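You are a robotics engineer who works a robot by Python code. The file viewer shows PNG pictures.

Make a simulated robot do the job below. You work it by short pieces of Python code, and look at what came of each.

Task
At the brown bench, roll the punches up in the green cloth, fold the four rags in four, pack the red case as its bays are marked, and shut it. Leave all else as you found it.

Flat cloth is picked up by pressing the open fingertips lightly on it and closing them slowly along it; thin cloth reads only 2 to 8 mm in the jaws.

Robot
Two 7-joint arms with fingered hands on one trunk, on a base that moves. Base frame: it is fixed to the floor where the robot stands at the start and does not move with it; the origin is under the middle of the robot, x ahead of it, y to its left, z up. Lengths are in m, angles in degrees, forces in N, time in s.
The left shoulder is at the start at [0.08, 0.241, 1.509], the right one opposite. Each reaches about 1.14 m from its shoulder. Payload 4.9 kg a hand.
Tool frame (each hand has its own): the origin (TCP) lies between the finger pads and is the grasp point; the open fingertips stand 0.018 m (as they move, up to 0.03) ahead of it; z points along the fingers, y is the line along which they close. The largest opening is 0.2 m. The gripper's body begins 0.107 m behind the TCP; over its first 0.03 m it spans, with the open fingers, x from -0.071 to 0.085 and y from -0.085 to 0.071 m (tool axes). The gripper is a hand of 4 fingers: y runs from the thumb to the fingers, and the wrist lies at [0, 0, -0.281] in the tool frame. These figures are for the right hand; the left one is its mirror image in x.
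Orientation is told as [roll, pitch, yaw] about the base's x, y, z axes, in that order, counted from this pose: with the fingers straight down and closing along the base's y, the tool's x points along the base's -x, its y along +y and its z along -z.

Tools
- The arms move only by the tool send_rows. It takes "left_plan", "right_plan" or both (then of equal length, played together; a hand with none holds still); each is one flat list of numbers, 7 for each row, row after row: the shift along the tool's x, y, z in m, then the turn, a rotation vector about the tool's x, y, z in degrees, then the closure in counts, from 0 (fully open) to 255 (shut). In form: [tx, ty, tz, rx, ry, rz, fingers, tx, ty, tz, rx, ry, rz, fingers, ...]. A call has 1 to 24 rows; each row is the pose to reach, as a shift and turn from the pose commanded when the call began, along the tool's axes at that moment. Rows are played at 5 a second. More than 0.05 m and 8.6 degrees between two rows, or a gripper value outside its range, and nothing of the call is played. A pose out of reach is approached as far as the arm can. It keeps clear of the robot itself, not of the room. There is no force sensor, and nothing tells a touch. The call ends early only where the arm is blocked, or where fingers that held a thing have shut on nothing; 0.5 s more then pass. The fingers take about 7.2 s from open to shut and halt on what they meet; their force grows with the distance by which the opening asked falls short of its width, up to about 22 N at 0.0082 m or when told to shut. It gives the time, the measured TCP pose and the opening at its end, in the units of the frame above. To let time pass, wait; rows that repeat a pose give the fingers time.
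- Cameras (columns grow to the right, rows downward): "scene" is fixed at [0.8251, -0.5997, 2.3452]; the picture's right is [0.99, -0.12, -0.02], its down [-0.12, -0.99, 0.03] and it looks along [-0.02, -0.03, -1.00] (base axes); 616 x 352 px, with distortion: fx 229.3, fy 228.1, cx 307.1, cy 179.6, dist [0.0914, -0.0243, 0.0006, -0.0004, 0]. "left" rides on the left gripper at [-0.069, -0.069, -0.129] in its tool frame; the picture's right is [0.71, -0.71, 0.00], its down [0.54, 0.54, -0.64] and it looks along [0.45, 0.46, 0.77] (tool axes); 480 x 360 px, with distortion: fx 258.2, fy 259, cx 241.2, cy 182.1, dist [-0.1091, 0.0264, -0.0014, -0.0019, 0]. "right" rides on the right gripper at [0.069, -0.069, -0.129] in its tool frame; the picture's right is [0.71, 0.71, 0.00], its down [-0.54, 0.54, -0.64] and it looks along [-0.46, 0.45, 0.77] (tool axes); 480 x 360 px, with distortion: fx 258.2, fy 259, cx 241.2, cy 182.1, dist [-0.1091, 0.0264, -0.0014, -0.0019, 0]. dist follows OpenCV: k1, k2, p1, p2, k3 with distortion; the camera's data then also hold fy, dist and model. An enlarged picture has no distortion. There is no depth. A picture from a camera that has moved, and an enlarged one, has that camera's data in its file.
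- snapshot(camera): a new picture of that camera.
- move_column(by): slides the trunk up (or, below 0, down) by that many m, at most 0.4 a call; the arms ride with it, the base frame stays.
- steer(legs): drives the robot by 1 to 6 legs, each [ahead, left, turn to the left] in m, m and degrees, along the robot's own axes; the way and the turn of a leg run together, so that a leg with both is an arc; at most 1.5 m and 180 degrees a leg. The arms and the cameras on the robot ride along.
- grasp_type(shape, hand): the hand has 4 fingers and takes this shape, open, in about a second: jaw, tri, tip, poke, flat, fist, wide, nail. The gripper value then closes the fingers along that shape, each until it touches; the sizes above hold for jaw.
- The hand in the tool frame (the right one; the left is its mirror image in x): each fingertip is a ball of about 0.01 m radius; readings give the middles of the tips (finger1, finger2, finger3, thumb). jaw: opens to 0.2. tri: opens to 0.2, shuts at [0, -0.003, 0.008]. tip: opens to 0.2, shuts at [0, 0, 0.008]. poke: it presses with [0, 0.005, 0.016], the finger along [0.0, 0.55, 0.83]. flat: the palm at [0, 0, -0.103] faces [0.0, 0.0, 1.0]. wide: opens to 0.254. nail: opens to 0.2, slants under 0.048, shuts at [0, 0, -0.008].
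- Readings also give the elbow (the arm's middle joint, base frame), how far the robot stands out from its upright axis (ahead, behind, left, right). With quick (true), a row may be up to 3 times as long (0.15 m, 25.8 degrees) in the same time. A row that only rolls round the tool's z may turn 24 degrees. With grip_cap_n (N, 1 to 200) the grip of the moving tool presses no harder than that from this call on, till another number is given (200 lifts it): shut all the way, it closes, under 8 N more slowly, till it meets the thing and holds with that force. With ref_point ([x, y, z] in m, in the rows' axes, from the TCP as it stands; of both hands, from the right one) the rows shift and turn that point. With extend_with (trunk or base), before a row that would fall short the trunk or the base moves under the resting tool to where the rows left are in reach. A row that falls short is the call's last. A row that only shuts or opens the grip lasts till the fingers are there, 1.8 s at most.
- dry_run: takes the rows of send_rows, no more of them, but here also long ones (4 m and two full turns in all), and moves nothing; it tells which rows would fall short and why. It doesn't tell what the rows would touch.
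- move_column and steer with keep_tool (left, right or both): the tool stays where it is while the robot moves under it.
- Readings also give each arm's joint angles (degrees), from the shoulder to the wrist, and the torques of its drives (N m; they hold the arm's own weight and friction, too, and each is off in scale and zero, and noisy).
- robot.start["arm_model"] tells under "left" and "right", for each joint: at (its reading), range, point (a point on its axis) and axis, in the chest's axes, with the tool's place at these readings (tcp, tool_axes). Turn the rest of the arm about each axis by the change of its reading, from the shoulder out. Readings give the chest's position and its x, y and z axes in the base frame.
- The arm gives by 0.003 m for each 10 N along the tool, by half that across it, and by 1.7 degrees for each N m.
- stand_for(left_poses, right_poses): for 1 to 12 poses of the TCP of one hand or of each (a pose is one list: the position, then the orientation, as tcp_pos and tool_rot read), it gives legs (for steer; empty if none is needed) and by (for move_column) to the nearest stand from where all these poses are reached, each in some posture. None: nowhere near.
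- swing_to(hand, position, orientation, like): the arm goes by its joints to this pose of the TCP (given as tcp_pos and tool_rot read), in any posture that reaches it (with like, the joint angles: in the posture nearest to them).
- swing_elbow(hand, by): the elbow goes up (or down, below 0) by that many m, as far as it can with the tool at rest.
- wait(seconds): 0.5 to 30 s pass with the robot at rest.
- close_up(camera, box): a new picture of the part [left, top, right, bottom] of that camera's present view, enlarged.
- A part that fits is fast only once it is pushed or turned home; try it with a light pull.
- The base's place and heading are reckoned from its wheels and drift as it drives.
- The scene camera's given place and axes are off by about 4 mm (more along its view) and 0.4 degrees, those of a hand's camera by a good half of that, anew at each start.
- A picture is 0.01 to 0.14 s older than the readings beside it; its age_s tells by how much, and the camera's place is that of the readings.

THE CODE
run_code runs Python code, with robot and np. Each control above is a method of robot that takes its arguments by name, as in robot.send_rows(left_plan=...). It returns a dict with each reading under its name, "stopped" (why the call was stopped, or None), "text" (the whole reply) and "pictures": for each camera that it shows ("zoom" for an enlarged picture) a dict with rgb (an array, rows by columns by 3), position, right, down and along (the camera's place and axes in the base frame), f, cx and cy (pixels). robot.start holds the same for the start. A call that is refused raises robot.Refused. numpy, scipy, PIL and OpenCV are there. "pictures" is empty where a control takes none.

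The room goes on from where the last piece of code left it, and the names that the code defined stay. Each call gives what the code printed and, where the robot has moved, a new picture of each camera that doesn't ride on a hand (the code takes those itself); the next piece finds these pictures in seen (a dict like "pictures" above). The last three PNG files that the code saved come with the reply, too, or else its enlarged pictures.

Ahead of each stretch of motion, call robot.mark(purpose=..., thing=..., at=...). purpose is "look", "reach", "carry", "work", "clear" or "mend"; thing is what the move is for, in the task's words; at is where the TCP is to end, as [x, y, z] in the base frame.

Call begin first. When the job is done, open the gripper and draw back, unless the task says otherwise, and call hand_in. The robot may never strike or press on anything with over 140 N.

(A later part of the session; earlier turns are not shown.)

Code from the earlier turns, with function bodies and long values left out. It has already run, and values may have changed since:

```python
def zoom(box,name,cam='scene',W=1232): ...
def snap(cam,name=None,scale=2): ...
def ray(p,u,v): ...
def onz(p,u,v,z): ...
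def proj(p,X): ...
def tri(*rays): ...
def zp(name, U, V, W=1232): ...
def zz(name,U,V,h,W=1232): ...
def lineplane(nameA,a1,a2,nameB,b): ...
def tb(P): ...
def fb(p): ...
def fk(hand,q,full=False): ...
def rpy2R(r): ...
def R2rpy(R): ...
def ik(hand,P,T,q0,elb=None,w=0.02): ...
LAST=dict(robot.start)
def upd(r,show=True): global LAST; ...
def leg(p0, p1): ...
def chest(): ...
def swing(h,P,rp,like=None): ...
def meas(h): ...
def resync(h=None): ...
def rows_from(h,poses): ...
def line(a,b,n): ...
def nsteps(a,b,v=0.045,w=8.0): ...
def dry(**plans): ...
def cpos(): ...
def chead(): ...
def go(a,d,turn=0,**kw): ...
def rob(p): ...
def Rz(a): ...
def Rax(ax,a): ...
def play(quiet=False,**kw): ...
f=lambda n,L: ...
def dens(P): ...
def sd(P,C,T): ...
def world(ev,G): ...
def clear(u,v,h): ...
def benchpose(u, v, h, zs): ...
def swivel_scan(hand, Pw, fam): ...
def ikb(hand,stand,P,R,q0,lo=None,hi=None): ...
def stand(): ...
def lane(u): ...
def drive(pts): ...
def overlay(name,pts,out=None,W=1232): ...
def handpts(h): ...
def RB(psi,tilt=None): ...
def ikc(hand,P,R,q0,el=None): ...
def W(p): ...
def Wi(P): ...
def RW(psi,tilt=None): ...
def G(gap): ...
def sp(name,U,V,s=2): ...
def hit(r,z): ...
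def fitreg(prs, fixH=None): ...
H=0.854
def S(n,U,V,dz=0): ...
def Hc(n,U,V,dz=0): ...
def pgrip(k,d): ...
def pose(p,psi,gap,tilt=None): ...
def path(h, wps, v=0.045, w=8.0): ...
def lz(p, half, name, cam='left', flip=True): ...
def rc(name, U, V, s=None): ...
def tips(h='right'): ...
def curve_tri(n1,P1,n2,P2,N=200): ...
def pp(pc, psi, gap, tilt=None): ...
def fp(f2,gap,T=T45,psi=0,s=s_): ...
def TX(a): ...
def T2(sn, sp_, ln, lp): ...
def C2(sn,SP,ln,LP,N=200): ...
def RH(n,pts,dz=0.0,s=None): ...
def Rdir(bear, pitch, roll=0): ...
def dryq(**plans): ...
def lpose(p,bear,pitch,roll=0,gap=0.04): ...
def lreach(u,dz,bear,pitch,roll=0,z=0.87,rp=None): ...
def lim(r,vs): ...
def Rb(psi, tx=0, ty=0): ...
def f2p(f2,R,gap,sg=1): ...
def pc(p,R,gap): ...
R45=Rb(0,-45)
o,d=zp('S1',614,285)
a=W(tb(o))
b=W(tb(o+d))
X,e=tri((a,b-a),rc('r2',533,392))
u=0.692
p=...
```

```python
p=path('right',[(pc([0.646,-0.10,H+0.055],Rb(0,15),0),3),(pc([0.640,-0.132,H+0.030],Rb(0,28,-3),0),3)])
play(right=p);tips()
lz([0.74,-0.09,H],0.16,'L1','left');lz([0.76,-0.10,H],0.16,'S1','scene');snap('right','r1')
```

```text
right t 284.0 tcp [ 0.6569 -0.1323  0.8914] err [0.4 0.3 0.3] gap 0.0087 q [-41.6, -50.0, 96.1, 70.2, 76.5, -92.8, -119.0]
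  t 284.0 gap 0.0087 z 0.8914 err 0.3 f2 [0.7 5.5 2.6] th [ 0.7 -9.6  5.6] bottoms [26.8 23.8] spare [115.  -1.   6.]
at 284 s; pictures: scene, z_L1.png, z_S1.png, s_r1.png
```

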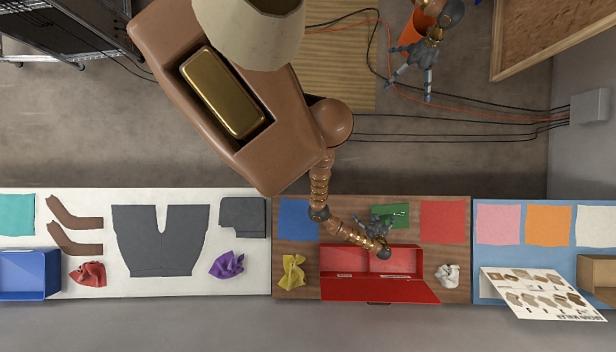

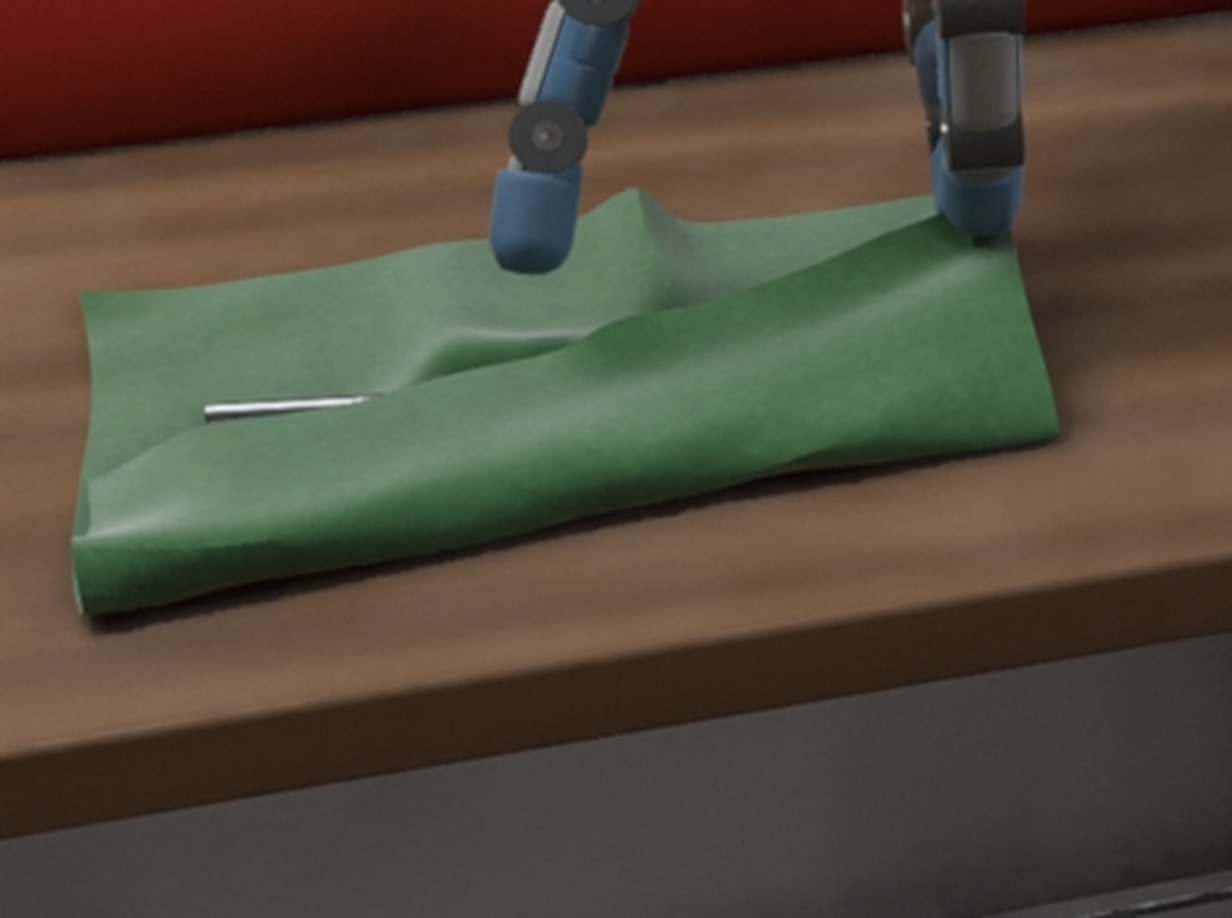

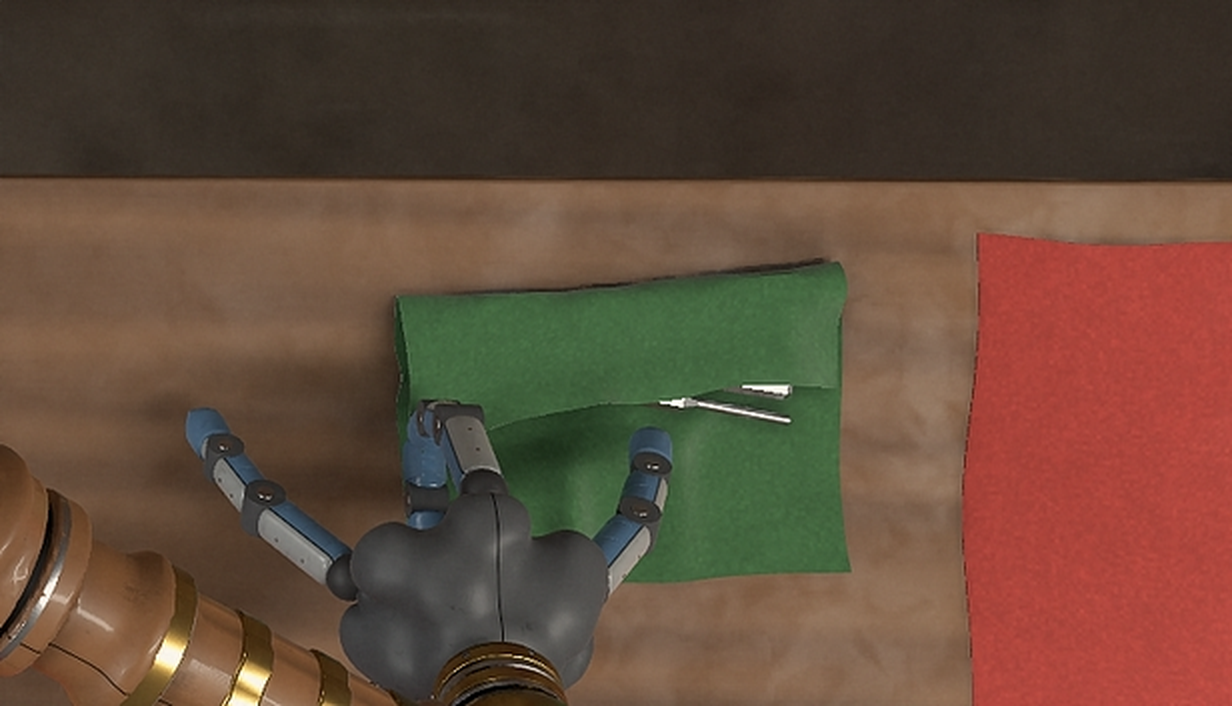

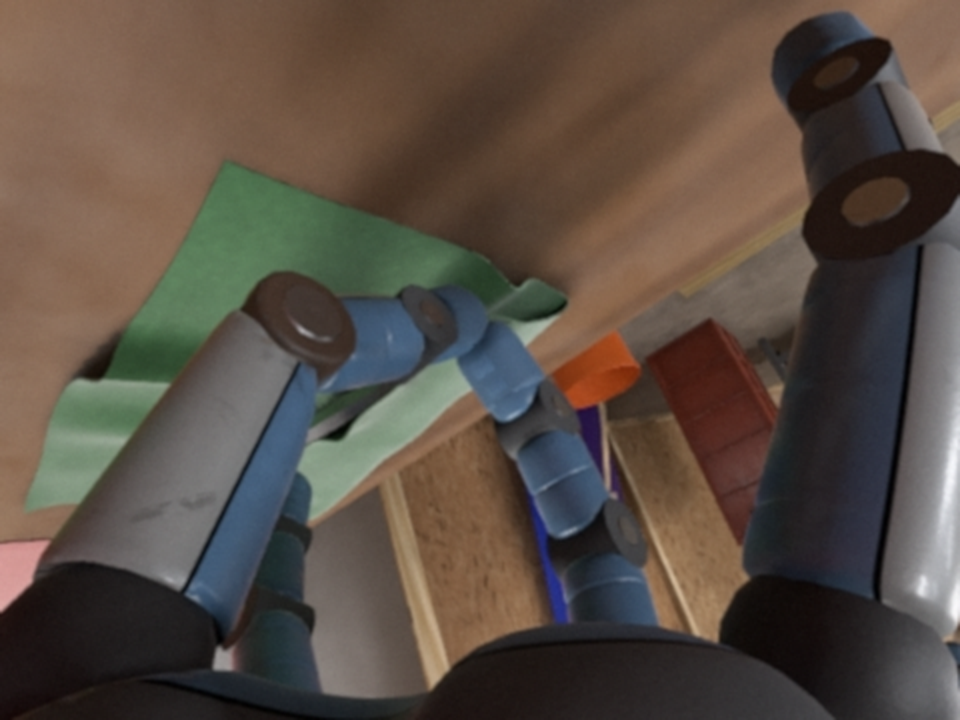

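```python
robot.mark(purpose='clear',thing='green cloth',at=W([0.70,-0.12,H+0.09]).tolist())
p=path('right',[(pc([0.640,-0.132,H+0.024],Rb(0,28,-3),0.004),1),(pc([0.640,-0.134,H+0.025],Rb(0,28,-3),0.022),4),(pc([0.642,-0.146,H+0.055],Rb(0,22,-3),0.04),3),pc([0.74,-0.11,H+0.085],Rb(-30,5),0.07)])
play(right=p,quiet=True)
upd(robot.grasp_type(shape='jaw',hand='right'));resync()
robot.mark(purpose='reach',thing='punches in the green cloth',at=W([0.765,-0.09,0.872]).tolist())
p=path('right',[(pose([0.765,-0.090,H+0.055],-45,0.127),12)])
play(right=p);tips()
lz([0.76,-0.09,H],0.16,'L1','left');snap('right','r1')
```

```text
right t 291.2 tcp [ 0.7824 -0.0868  0.9089] err [ 0.4 -0.1 -0.1] gap 0.126 q [-53.3, -47.6, 95.4, 86.2, 47.4, -91.2, -49.3]
  t 291.2 gap 0.126 z 0.9089 err -0.1 f2 [-0.2 72.7  7.6] th [ -0.4 -73.8   7.5] bottoms [39.3 39.4] spare [73.  0.  9.]
at 291 s; pictures: scene, z_L1.png, s_r1.png
```

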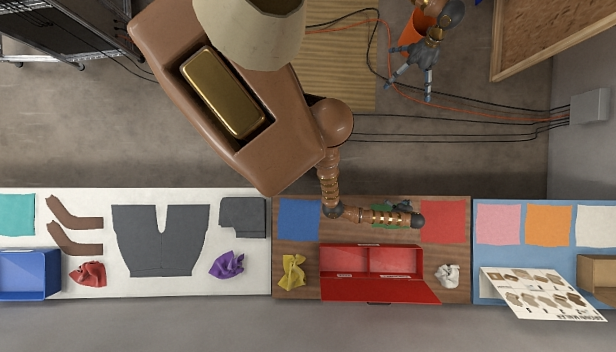

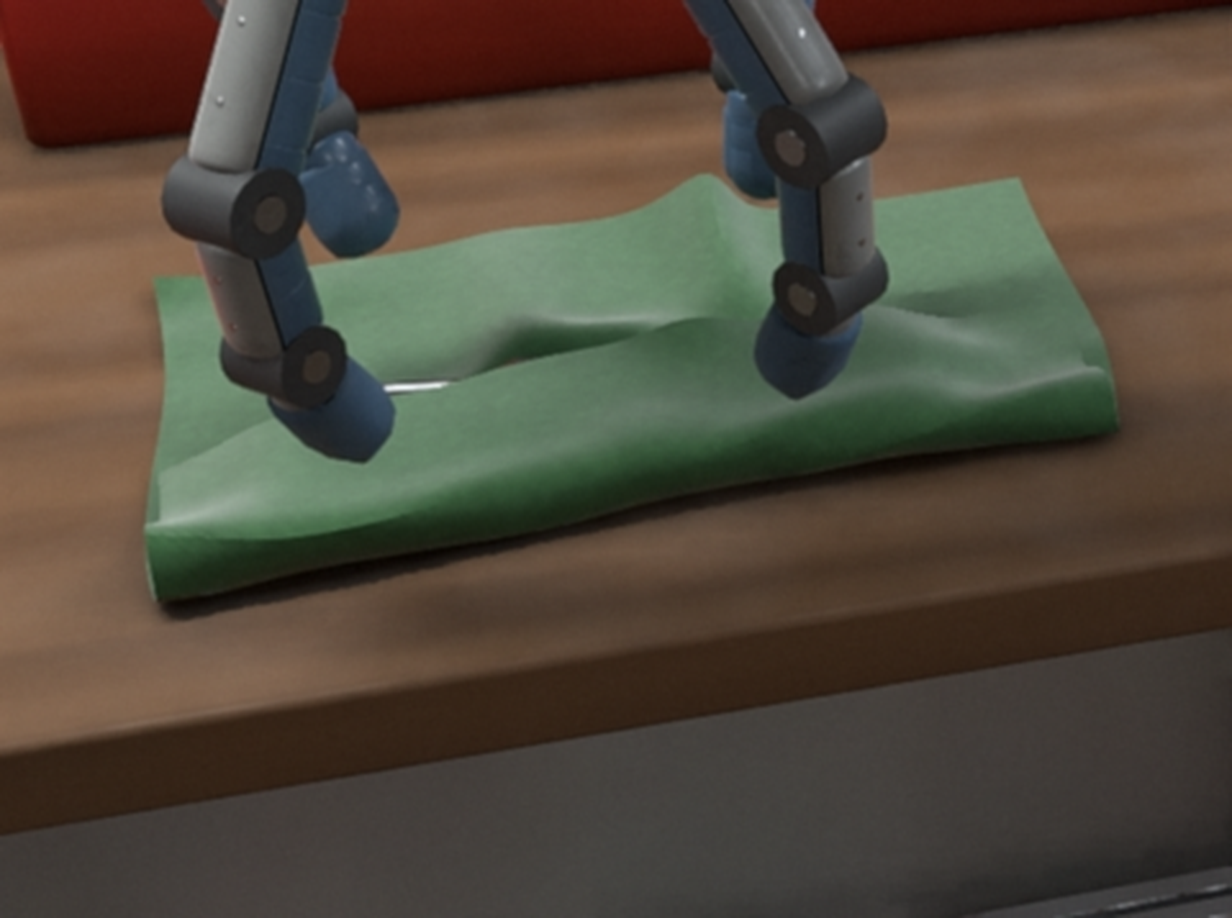

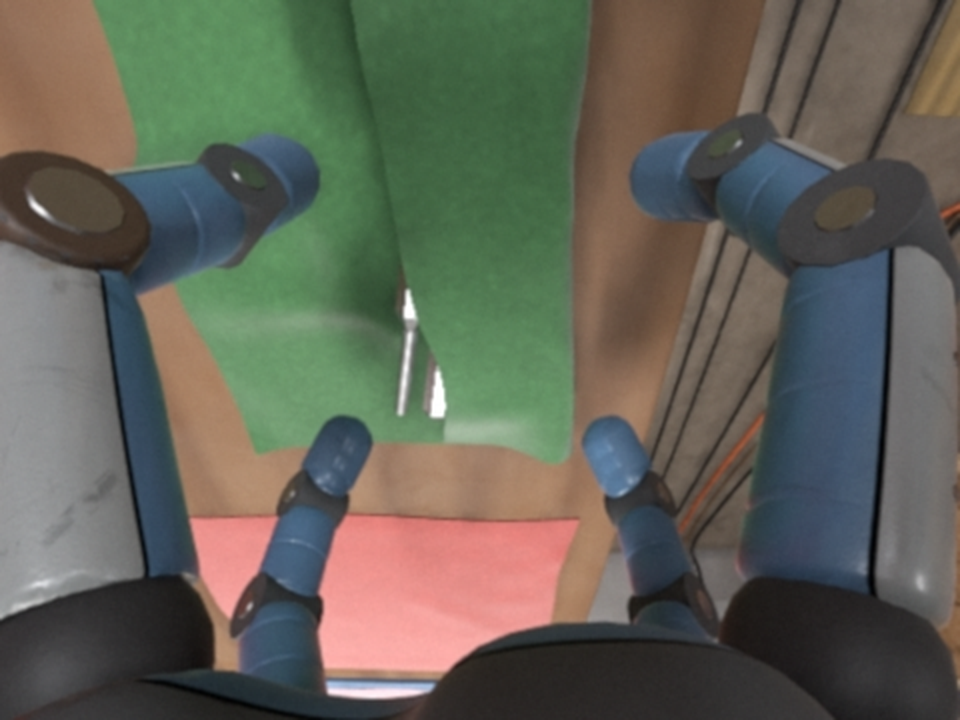

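```python
RH('r1',[(590,10,0.01),(575,170,0.01),(574,320,0.01),(568,455,0.01),(401,413,0.007),(410,322,0.007),(400,270,0.012),(380,150,0.012),(352,10,0.012),(436,415,0.007),(445,440,0.003),(258,453,0)],s=2);
```

```text
(590, 10, 0.01) [ 0.6783 -0.0586]
(575, 170, 0.01) [ 0.7255 -0.0583]
(574, 320, 0.01) [ 0.7871 -0.052 ]
(568, 455, 0.01) [ 0.8717 -0.0451]
(401, 413, 0.007) [ 0.844  -0.1289]
(410, 322, 0.007) [ 0.7904 -0.1198]
(400, 270, 0.012) [ 0.763  -0.1206]
(380, 150, 0.012) [ 0.7184 -0.123 ]
(352, 10, 0.012) [ 0.6783 -0.1267]
(436, 415, 0.007) [ 0.8453 -0.112 ]
(445, 440, 0.003) [ 0.8678 -0.1089]
(258, 453, 0) [ 0.8832 -0.2137]
at 291 s; pictures: none, as the robot has not moved
```

```python
p=path('right',[pose([0.765,-0.090,0.882],-45,0.127),(pose([0.765,-0.090,0.8725],-45,0.126),2),(pose([0.765,-0.080,0.8725],-45,0.085),8)])
play(right=p,grip_cap_n=16);print(np.array(LAST['right_fingertips'])*1000)
lz([0.76,-0.09,H],0.15,'L1','left');snap('right','r1')
```

```text
right t 293.9 tcp [ 0.7819 -0.0775  0.8742] err [-0.2 -0.8  1.7] gap 0.0789 q [-53.8, -46.0, 93.6, 83.5, 45.8, -88.0, -49.5]
[[ 44.6   0.2   7.3]
 [  1.7  44.1   6.4]
 [-44.9  -1.1   6.8]
 [ -1.  -48.8   7.1]]
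at 294 s; pictures: scene, z_L1.png, s_r1.png
```

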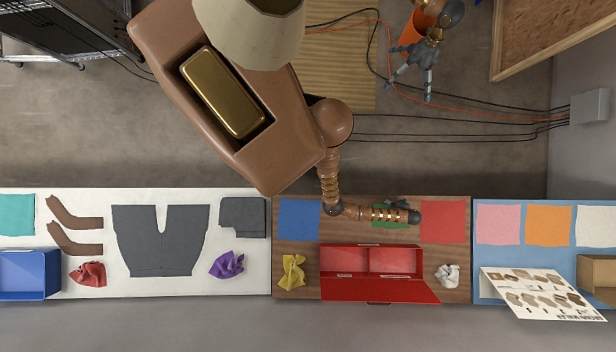

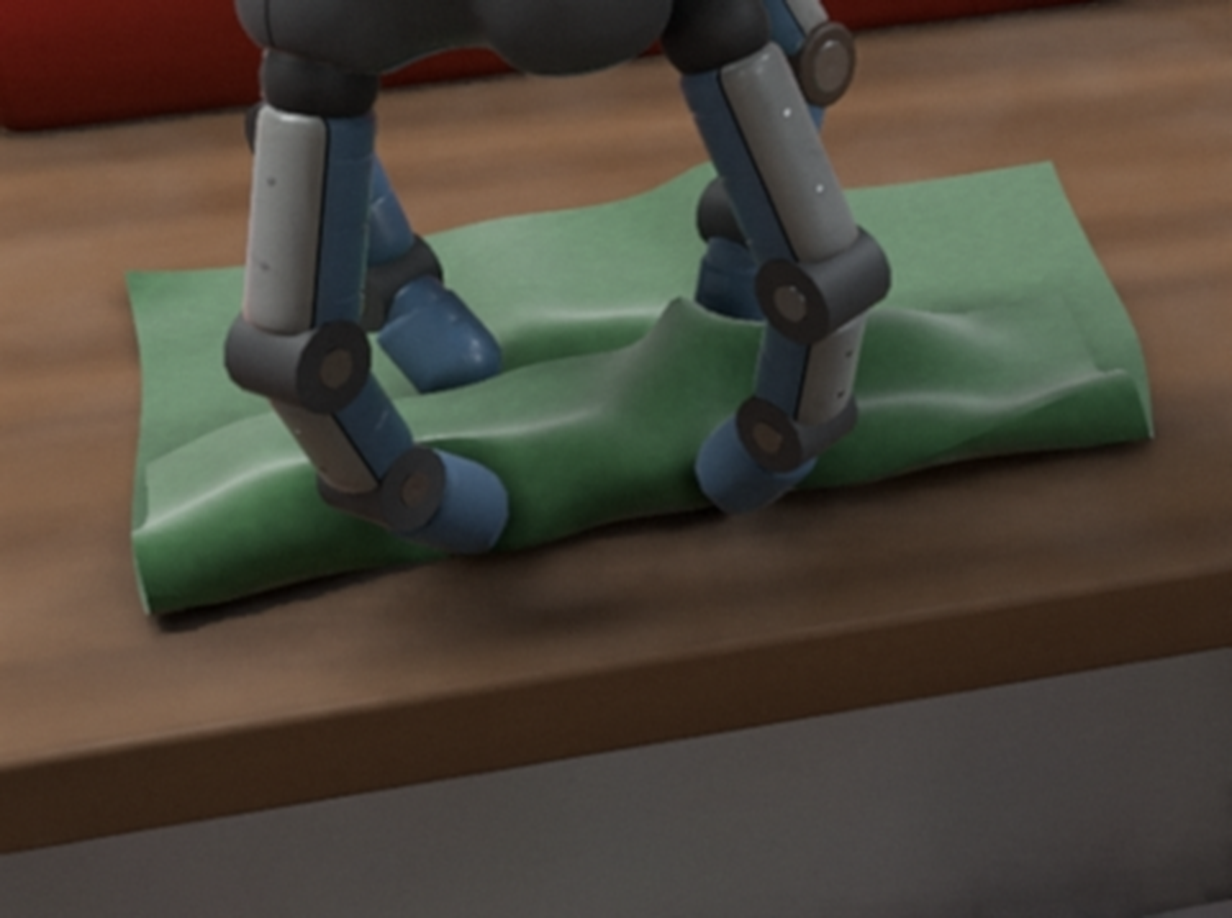

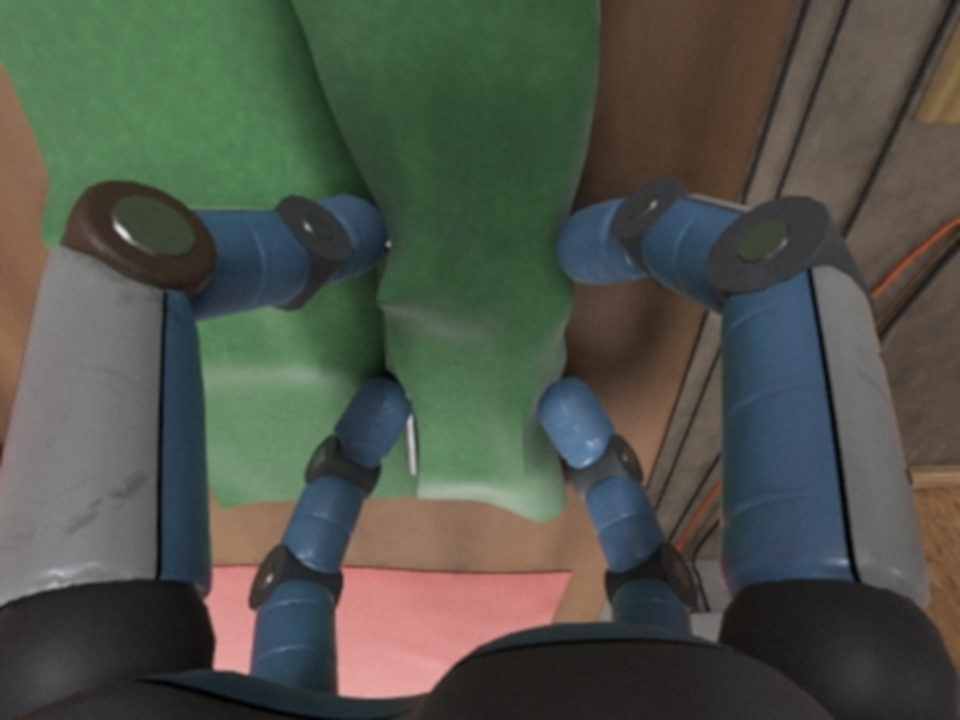

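```python
p=path('right',[(pose([0.765,-0.079,0.870],-45,0.080),2),(pose([0.765,-0.073,0.870],-45,0.045),7)])
play(right=p);print(np.array(LAST['right_fingertips'])*1000)
lz([0.76,-0.09,H],0.15,'L1','left');snap('right','r1')
```

```text
right t 296.4 tcp [ 0.782  -0.0713  0.8732] err [-0.1 -1.5  3.2] gap 0.078 q [-53.7, -45.7, 93.1, 84.3, 45.2, -88.1, -48.6]
[[ 44.6   1.5   6.2]
 [  0.9  42.9   6.9]
 [-45.9  -1.6   6.5]
 [ -1.  -48.8   7.1]]
at 297 s; pictures: scene, z_L1.png, s_r1.png
```

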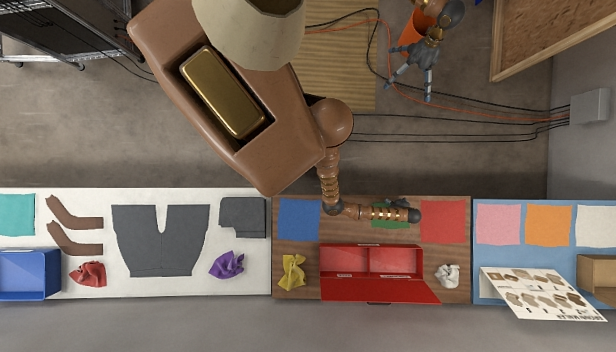

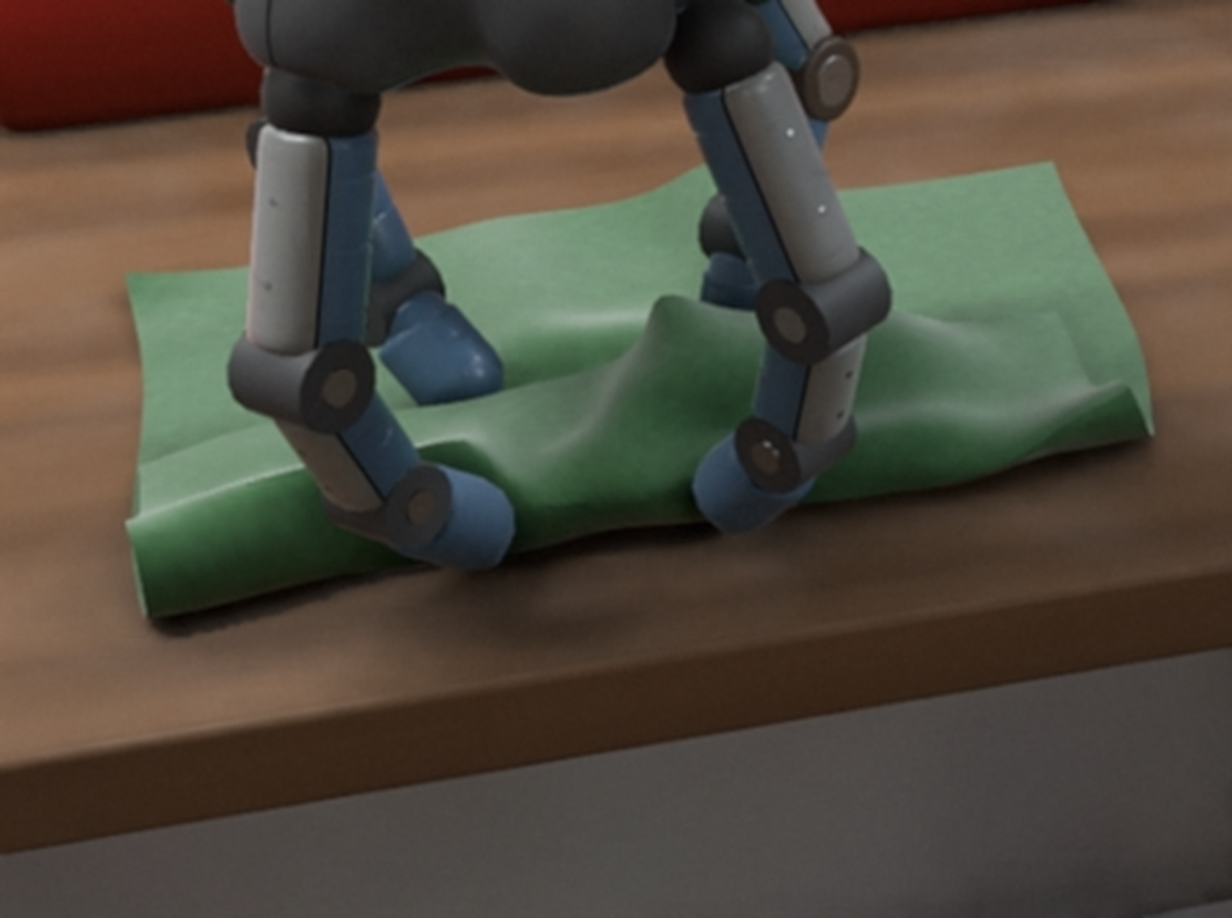

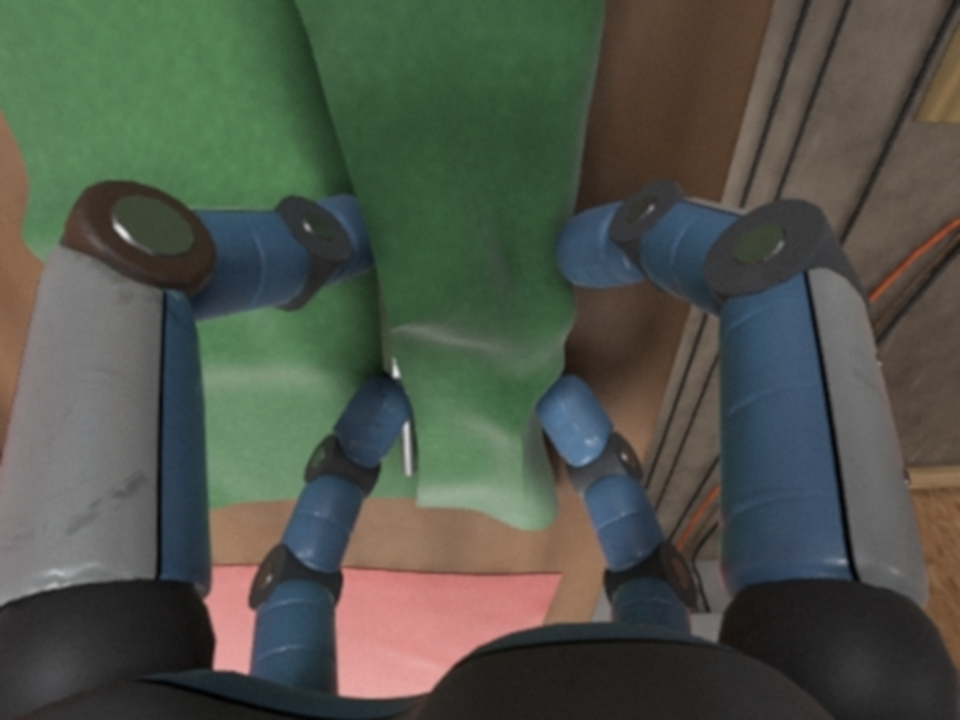

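```python
robot.mark(purpose='reach',thing='far edge of the green cloth',at=W([0.705,-0.165,0.885]).tolist())
p=path('right',[(pose([0.765,-0.0745,0.8735],-45,0.078),1),(pose([0.765,-0.0745,0.875],-45,0.10),4),(pose([0.762,-0.078,0.905],-45,0.108),3),pc([0.705,-0.16,0.905],Rb(-45,14),0.107)])
play(right=p);print(np.array(LAST['right_fingertips'])*1000)
lz([0.76,-0.12,H],0.15,'L1','left');snap('right','r1');lz([0.76,-0.12,H],0.16,'S1','scene')
```

```text
right t 300.1 tcp [ 0.7228 -0.1591  0.913 ] err [ 0.7 -0.4  0.2] gap 0.1068 q [-49.9, -50.9, 101.3, 72.8, 62.9, -92.7, -66.7]
[[ 64.   -0.6   8.1]
 [  0.   63.2   7.7]
 [-63.3  -0.1   8.4]
 [  0.5 -62.6   8.2]]
at 300 s; pictures: scene, z_L1.png, s_r1.png, z_S1.png
```

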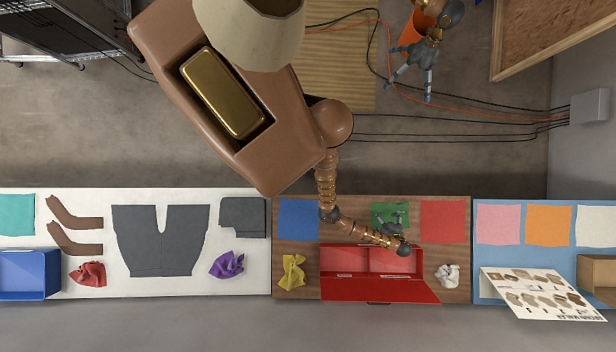

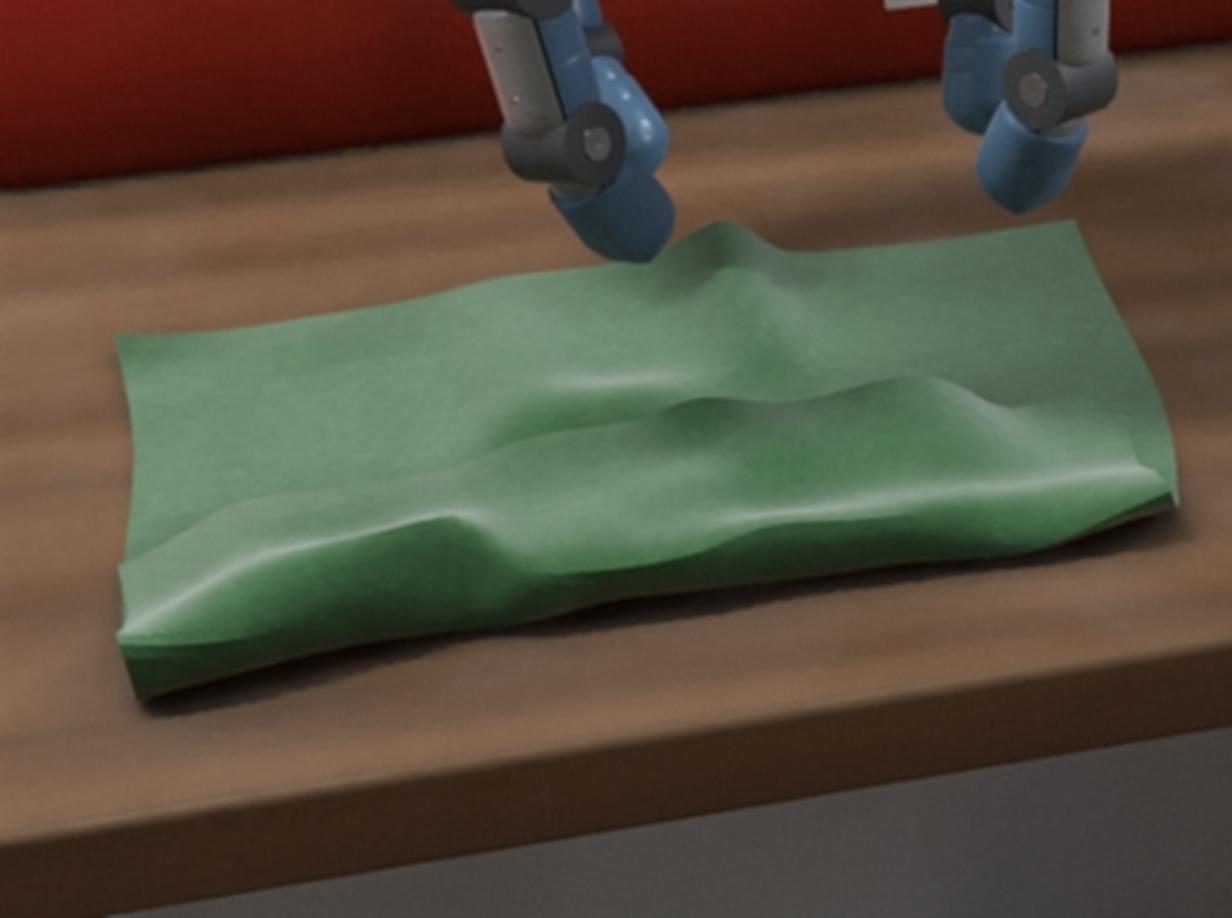

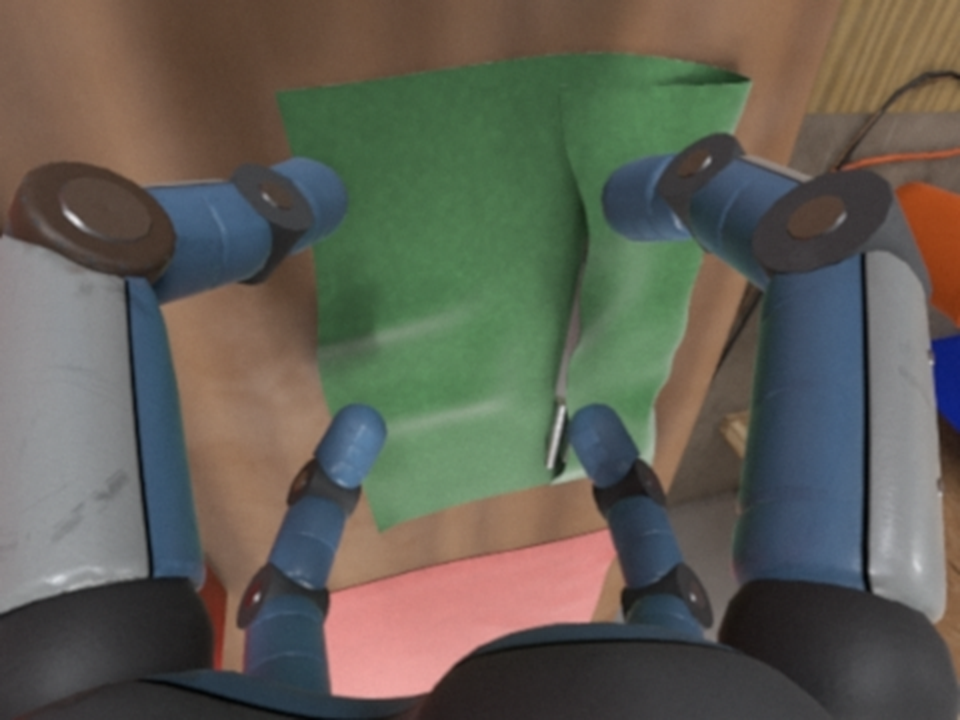

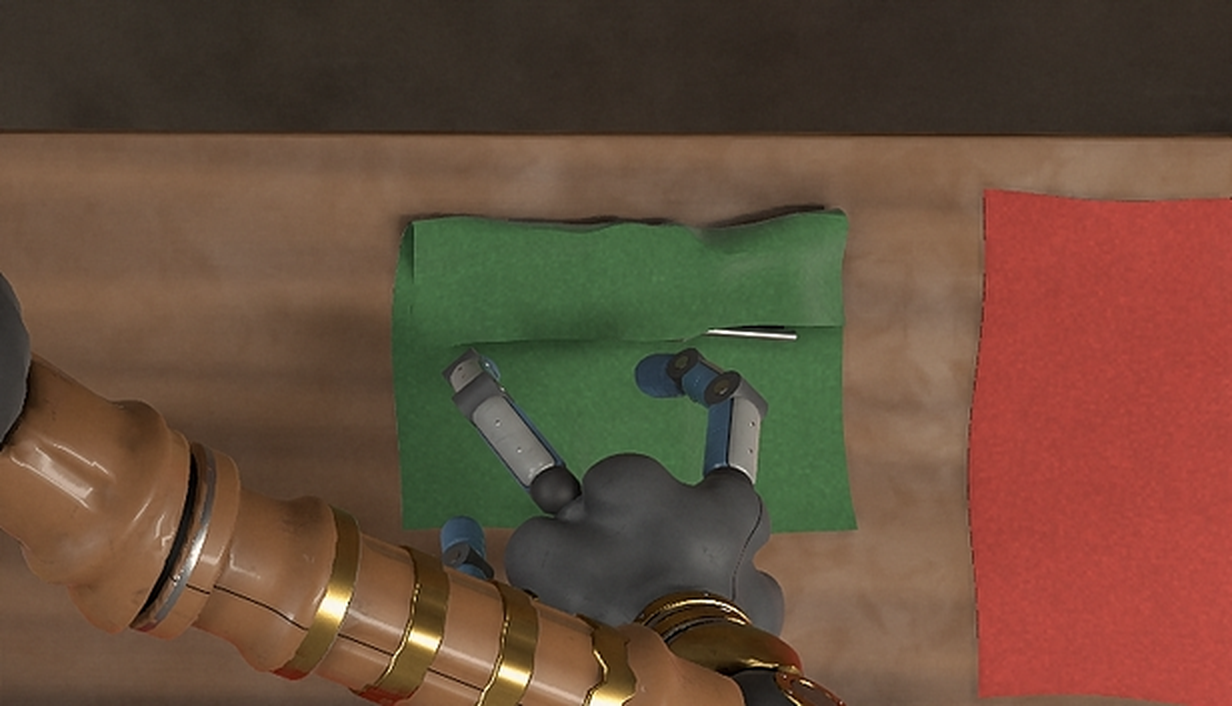

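```python
RH('r1',[(277,91,0.001),(382,531,0.001),(318,300,0.003),(322,370,0.005)],s=2);
def farpair(u3,v,z,gap,t):
    a=(gap/2+0.0095)/np.sqrt(2);tt=np.radians(t)
    return pc([u3-a,v+a*np.cos(tt),z+a*np.sin(tt)],Rb(-45,t),gap)
robot.mark(purpose='reach',thing='far edge of the green cloth',at=W([0.738,-0.19,0.867]).tolist())
p=path('right',[farpair(0.744,-0.200,0.868,0.107,14),(farpair(0.744,-0.200,0.860,0.107,14),2),(farpair(0.744,-0.200,0.8585,0.055,11),10)])
play(right=p,grip_cap_n=20);print(np.array(LAST['right_fingertips'])*1000)
lz([0.72,-0.16,H],0.12,'L1','left');snap('right','r1')
```

```text
(277, 91, 0.001) [ 0.6401 -0.2129]
(382, 531, 0.001) [ 0.8831 -0.2092]
(318, 300, 0.003) [ 0.7158 -0.2139]
(322, 370, 0.005) [ 0.7492 -0.2186]
right t 303.2 tcp [ 0.7348 -0.1724  0.8742] err [0.  0.2 2.9] gap 0.0546 q [-53.3, -50.7, 100.1, 66.6, 60.3, -87.0, -68.0]
[[ 37.5   0.1   8.8]
 [  0.4  37.8   7.9]
 [-35.5   0.    6.3]
 [  0.  -34.9   7.6]]
at 303 s; pictures: scene, z_L1.png, s_r1.png
```

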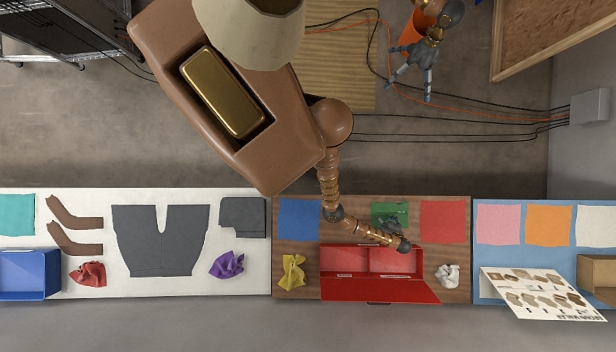

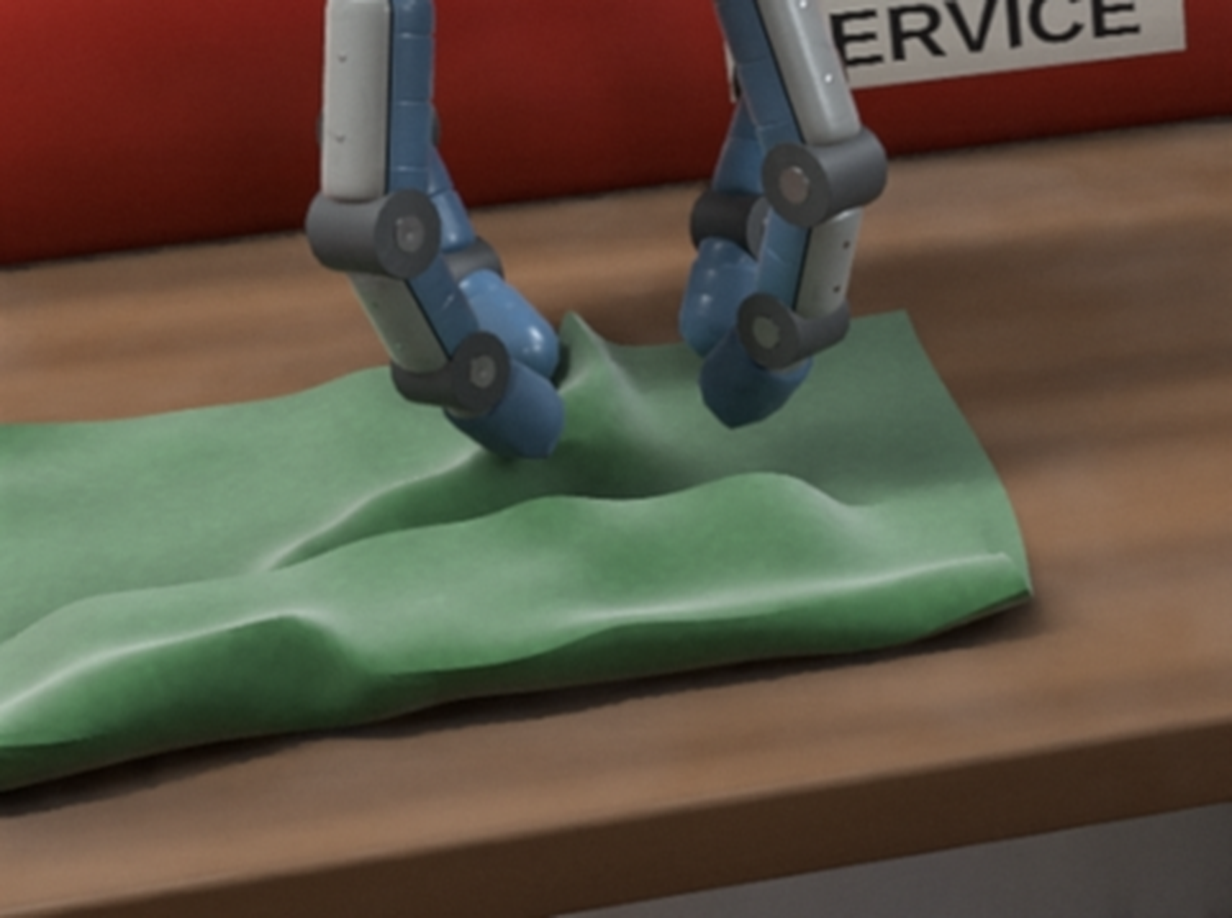

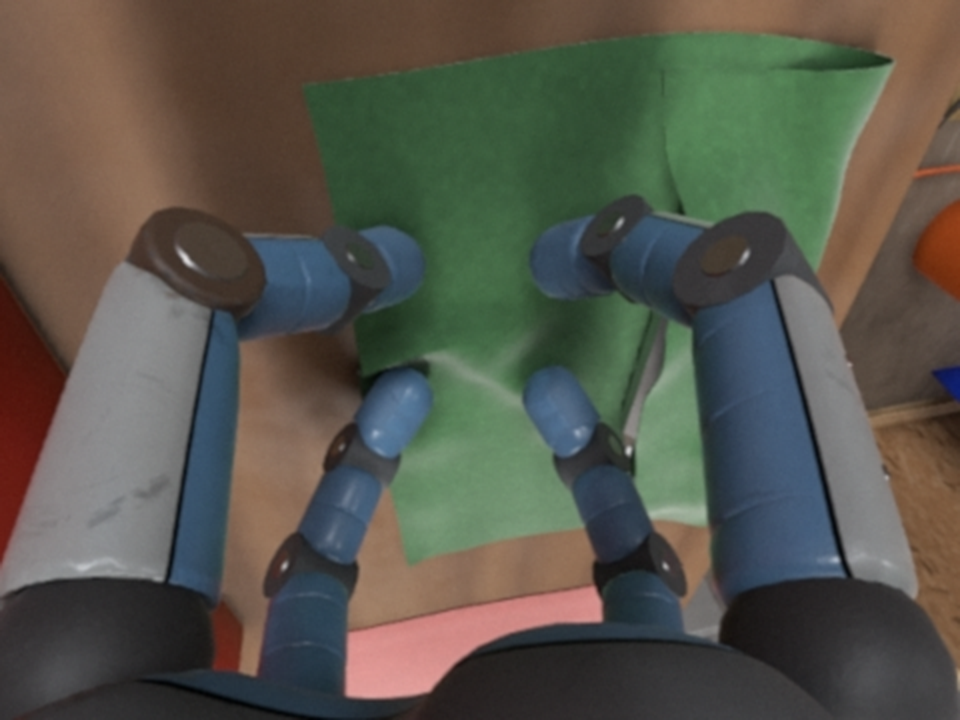

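```python
RH('r1',[(305,85,0.001),(412,563,0.001)],s=2);
p=path('right',[(farpair(0.744,-0.200,0.8603,0.055,11),1),(farpair(0.744,-0.200,0.8603,0.031,8),8)])
play(right=p);print(np.array(LAST['right_fingertips'])*1000)
lz([0.72,-0.16,H],0.12,'L1','left');snap('right','r1')
```

```text
(305, 85, 0.001) [ 0.6445 -0.2166]
(412, 563, 0.001) [ 0.8737 -0.2097]
right t 305.5 tcp [ 0.7433 -0.1808  0.8714] err [-0.1 -0.4  0.7] gap 0.0297 q [-53.8, -50.3, 100.4, 67.1, 57.3, -85.7, -67.2]
[[ 20.   -0.5   6. ]
 [  0.4  18.9   6.2]
 [-20.2   0.3   4.7]
 [  0.4 -22.4   6.7]]
at 306 s; pictures: scene, z_L1.png, s_r1.png
```

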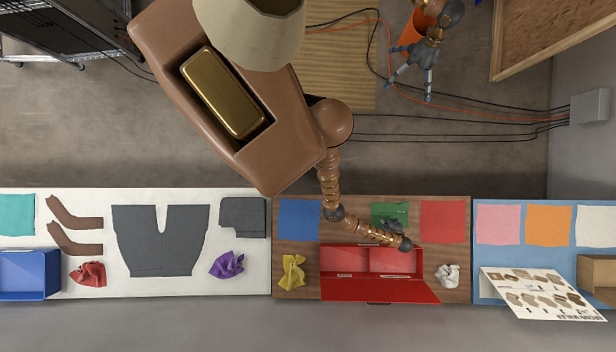

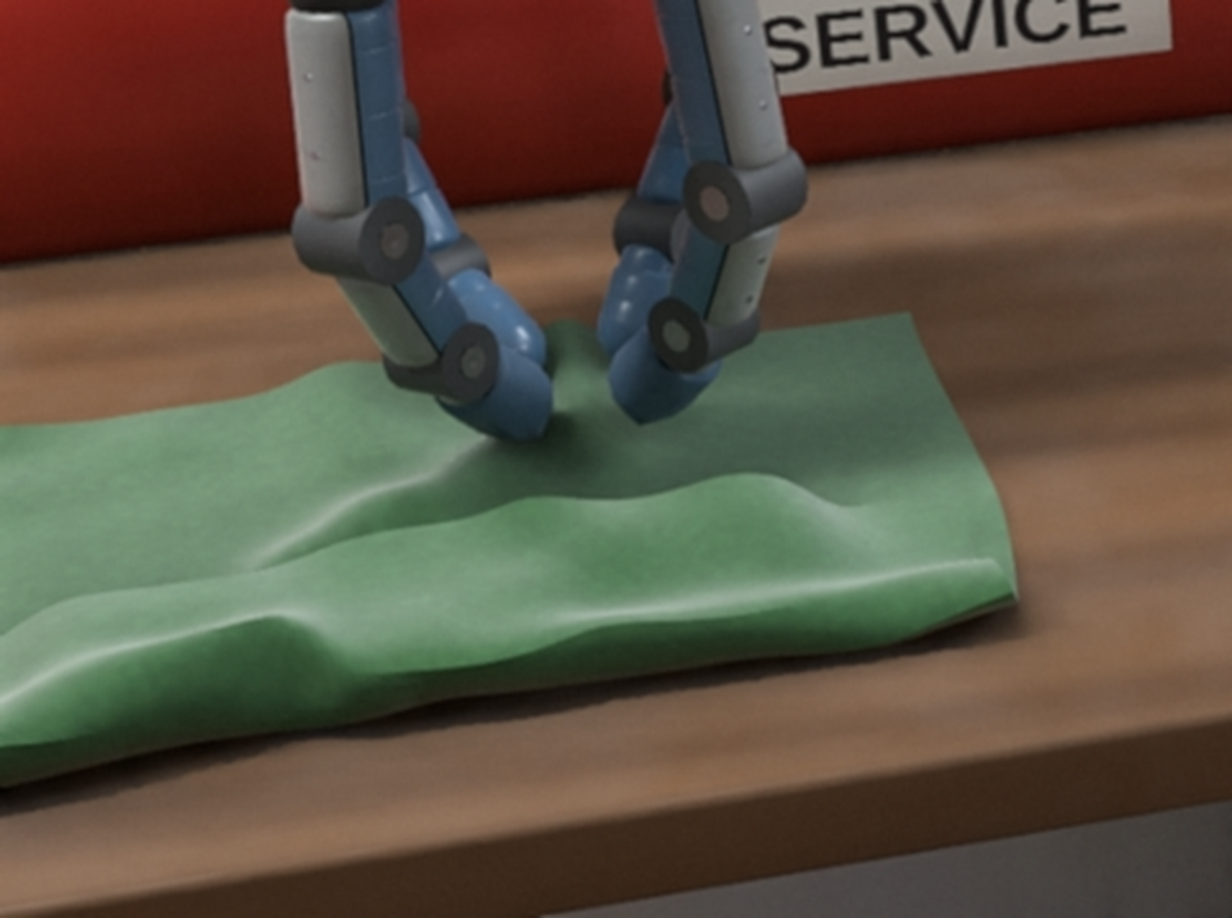

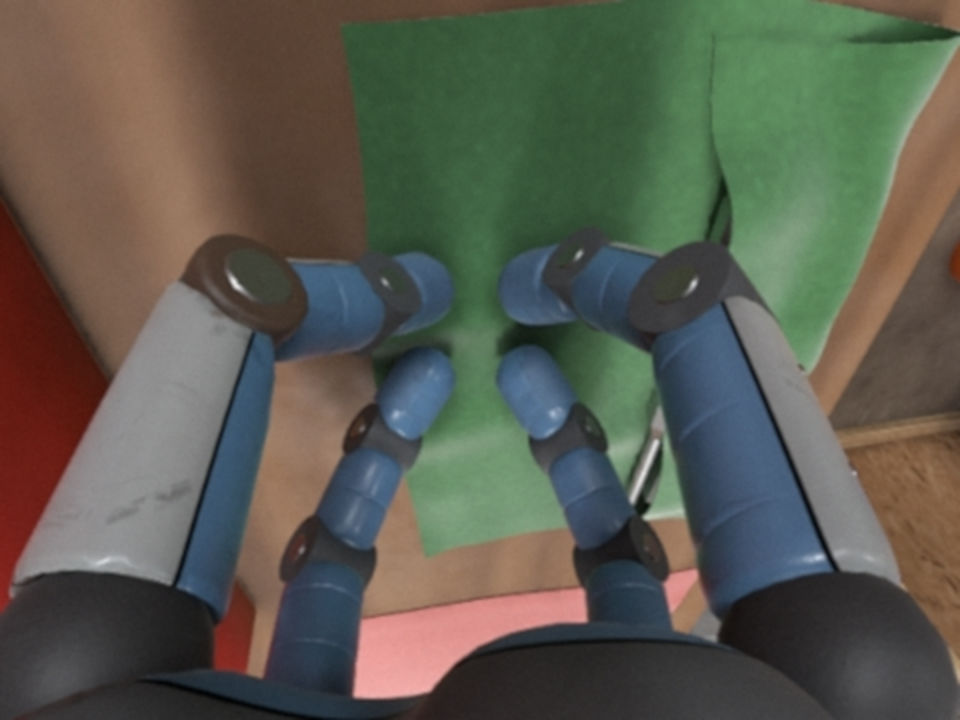

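```python
p=path('right',[(farpair(0.744,-0.201,0.857,0.030,7),1),(farpair(0.742,-0.202,0.856,0.0,4),7)])
play(right=p);print(np.array(LAST['right_fingertips'])*1000)
lz([0.72,-0.18,H],0.08,'L1','left');zoom([160,110,340,245],'r2','right')
```

```text
right t 307.7 tcp [ 0.7524 -0.1924  0.8666] err [0.2 0.3 2.2] gap 0.0228 q [-55.2, -51.0, 99.5, 66.1, 54.6, -83.5, -65.7]
[[  8.4  -1.8   0.3]
 [  0.4  10.9   2.2]
 [-12.4   2.3   2. ]
 [  0.2 -14.5   4.6]]
r2 {'f': 670.6, 'cx': 215.4, 'cy': 191.1} (358, 480, 3)
at 308 s; pictures: scene, z_L1.png, z_r2.png
```

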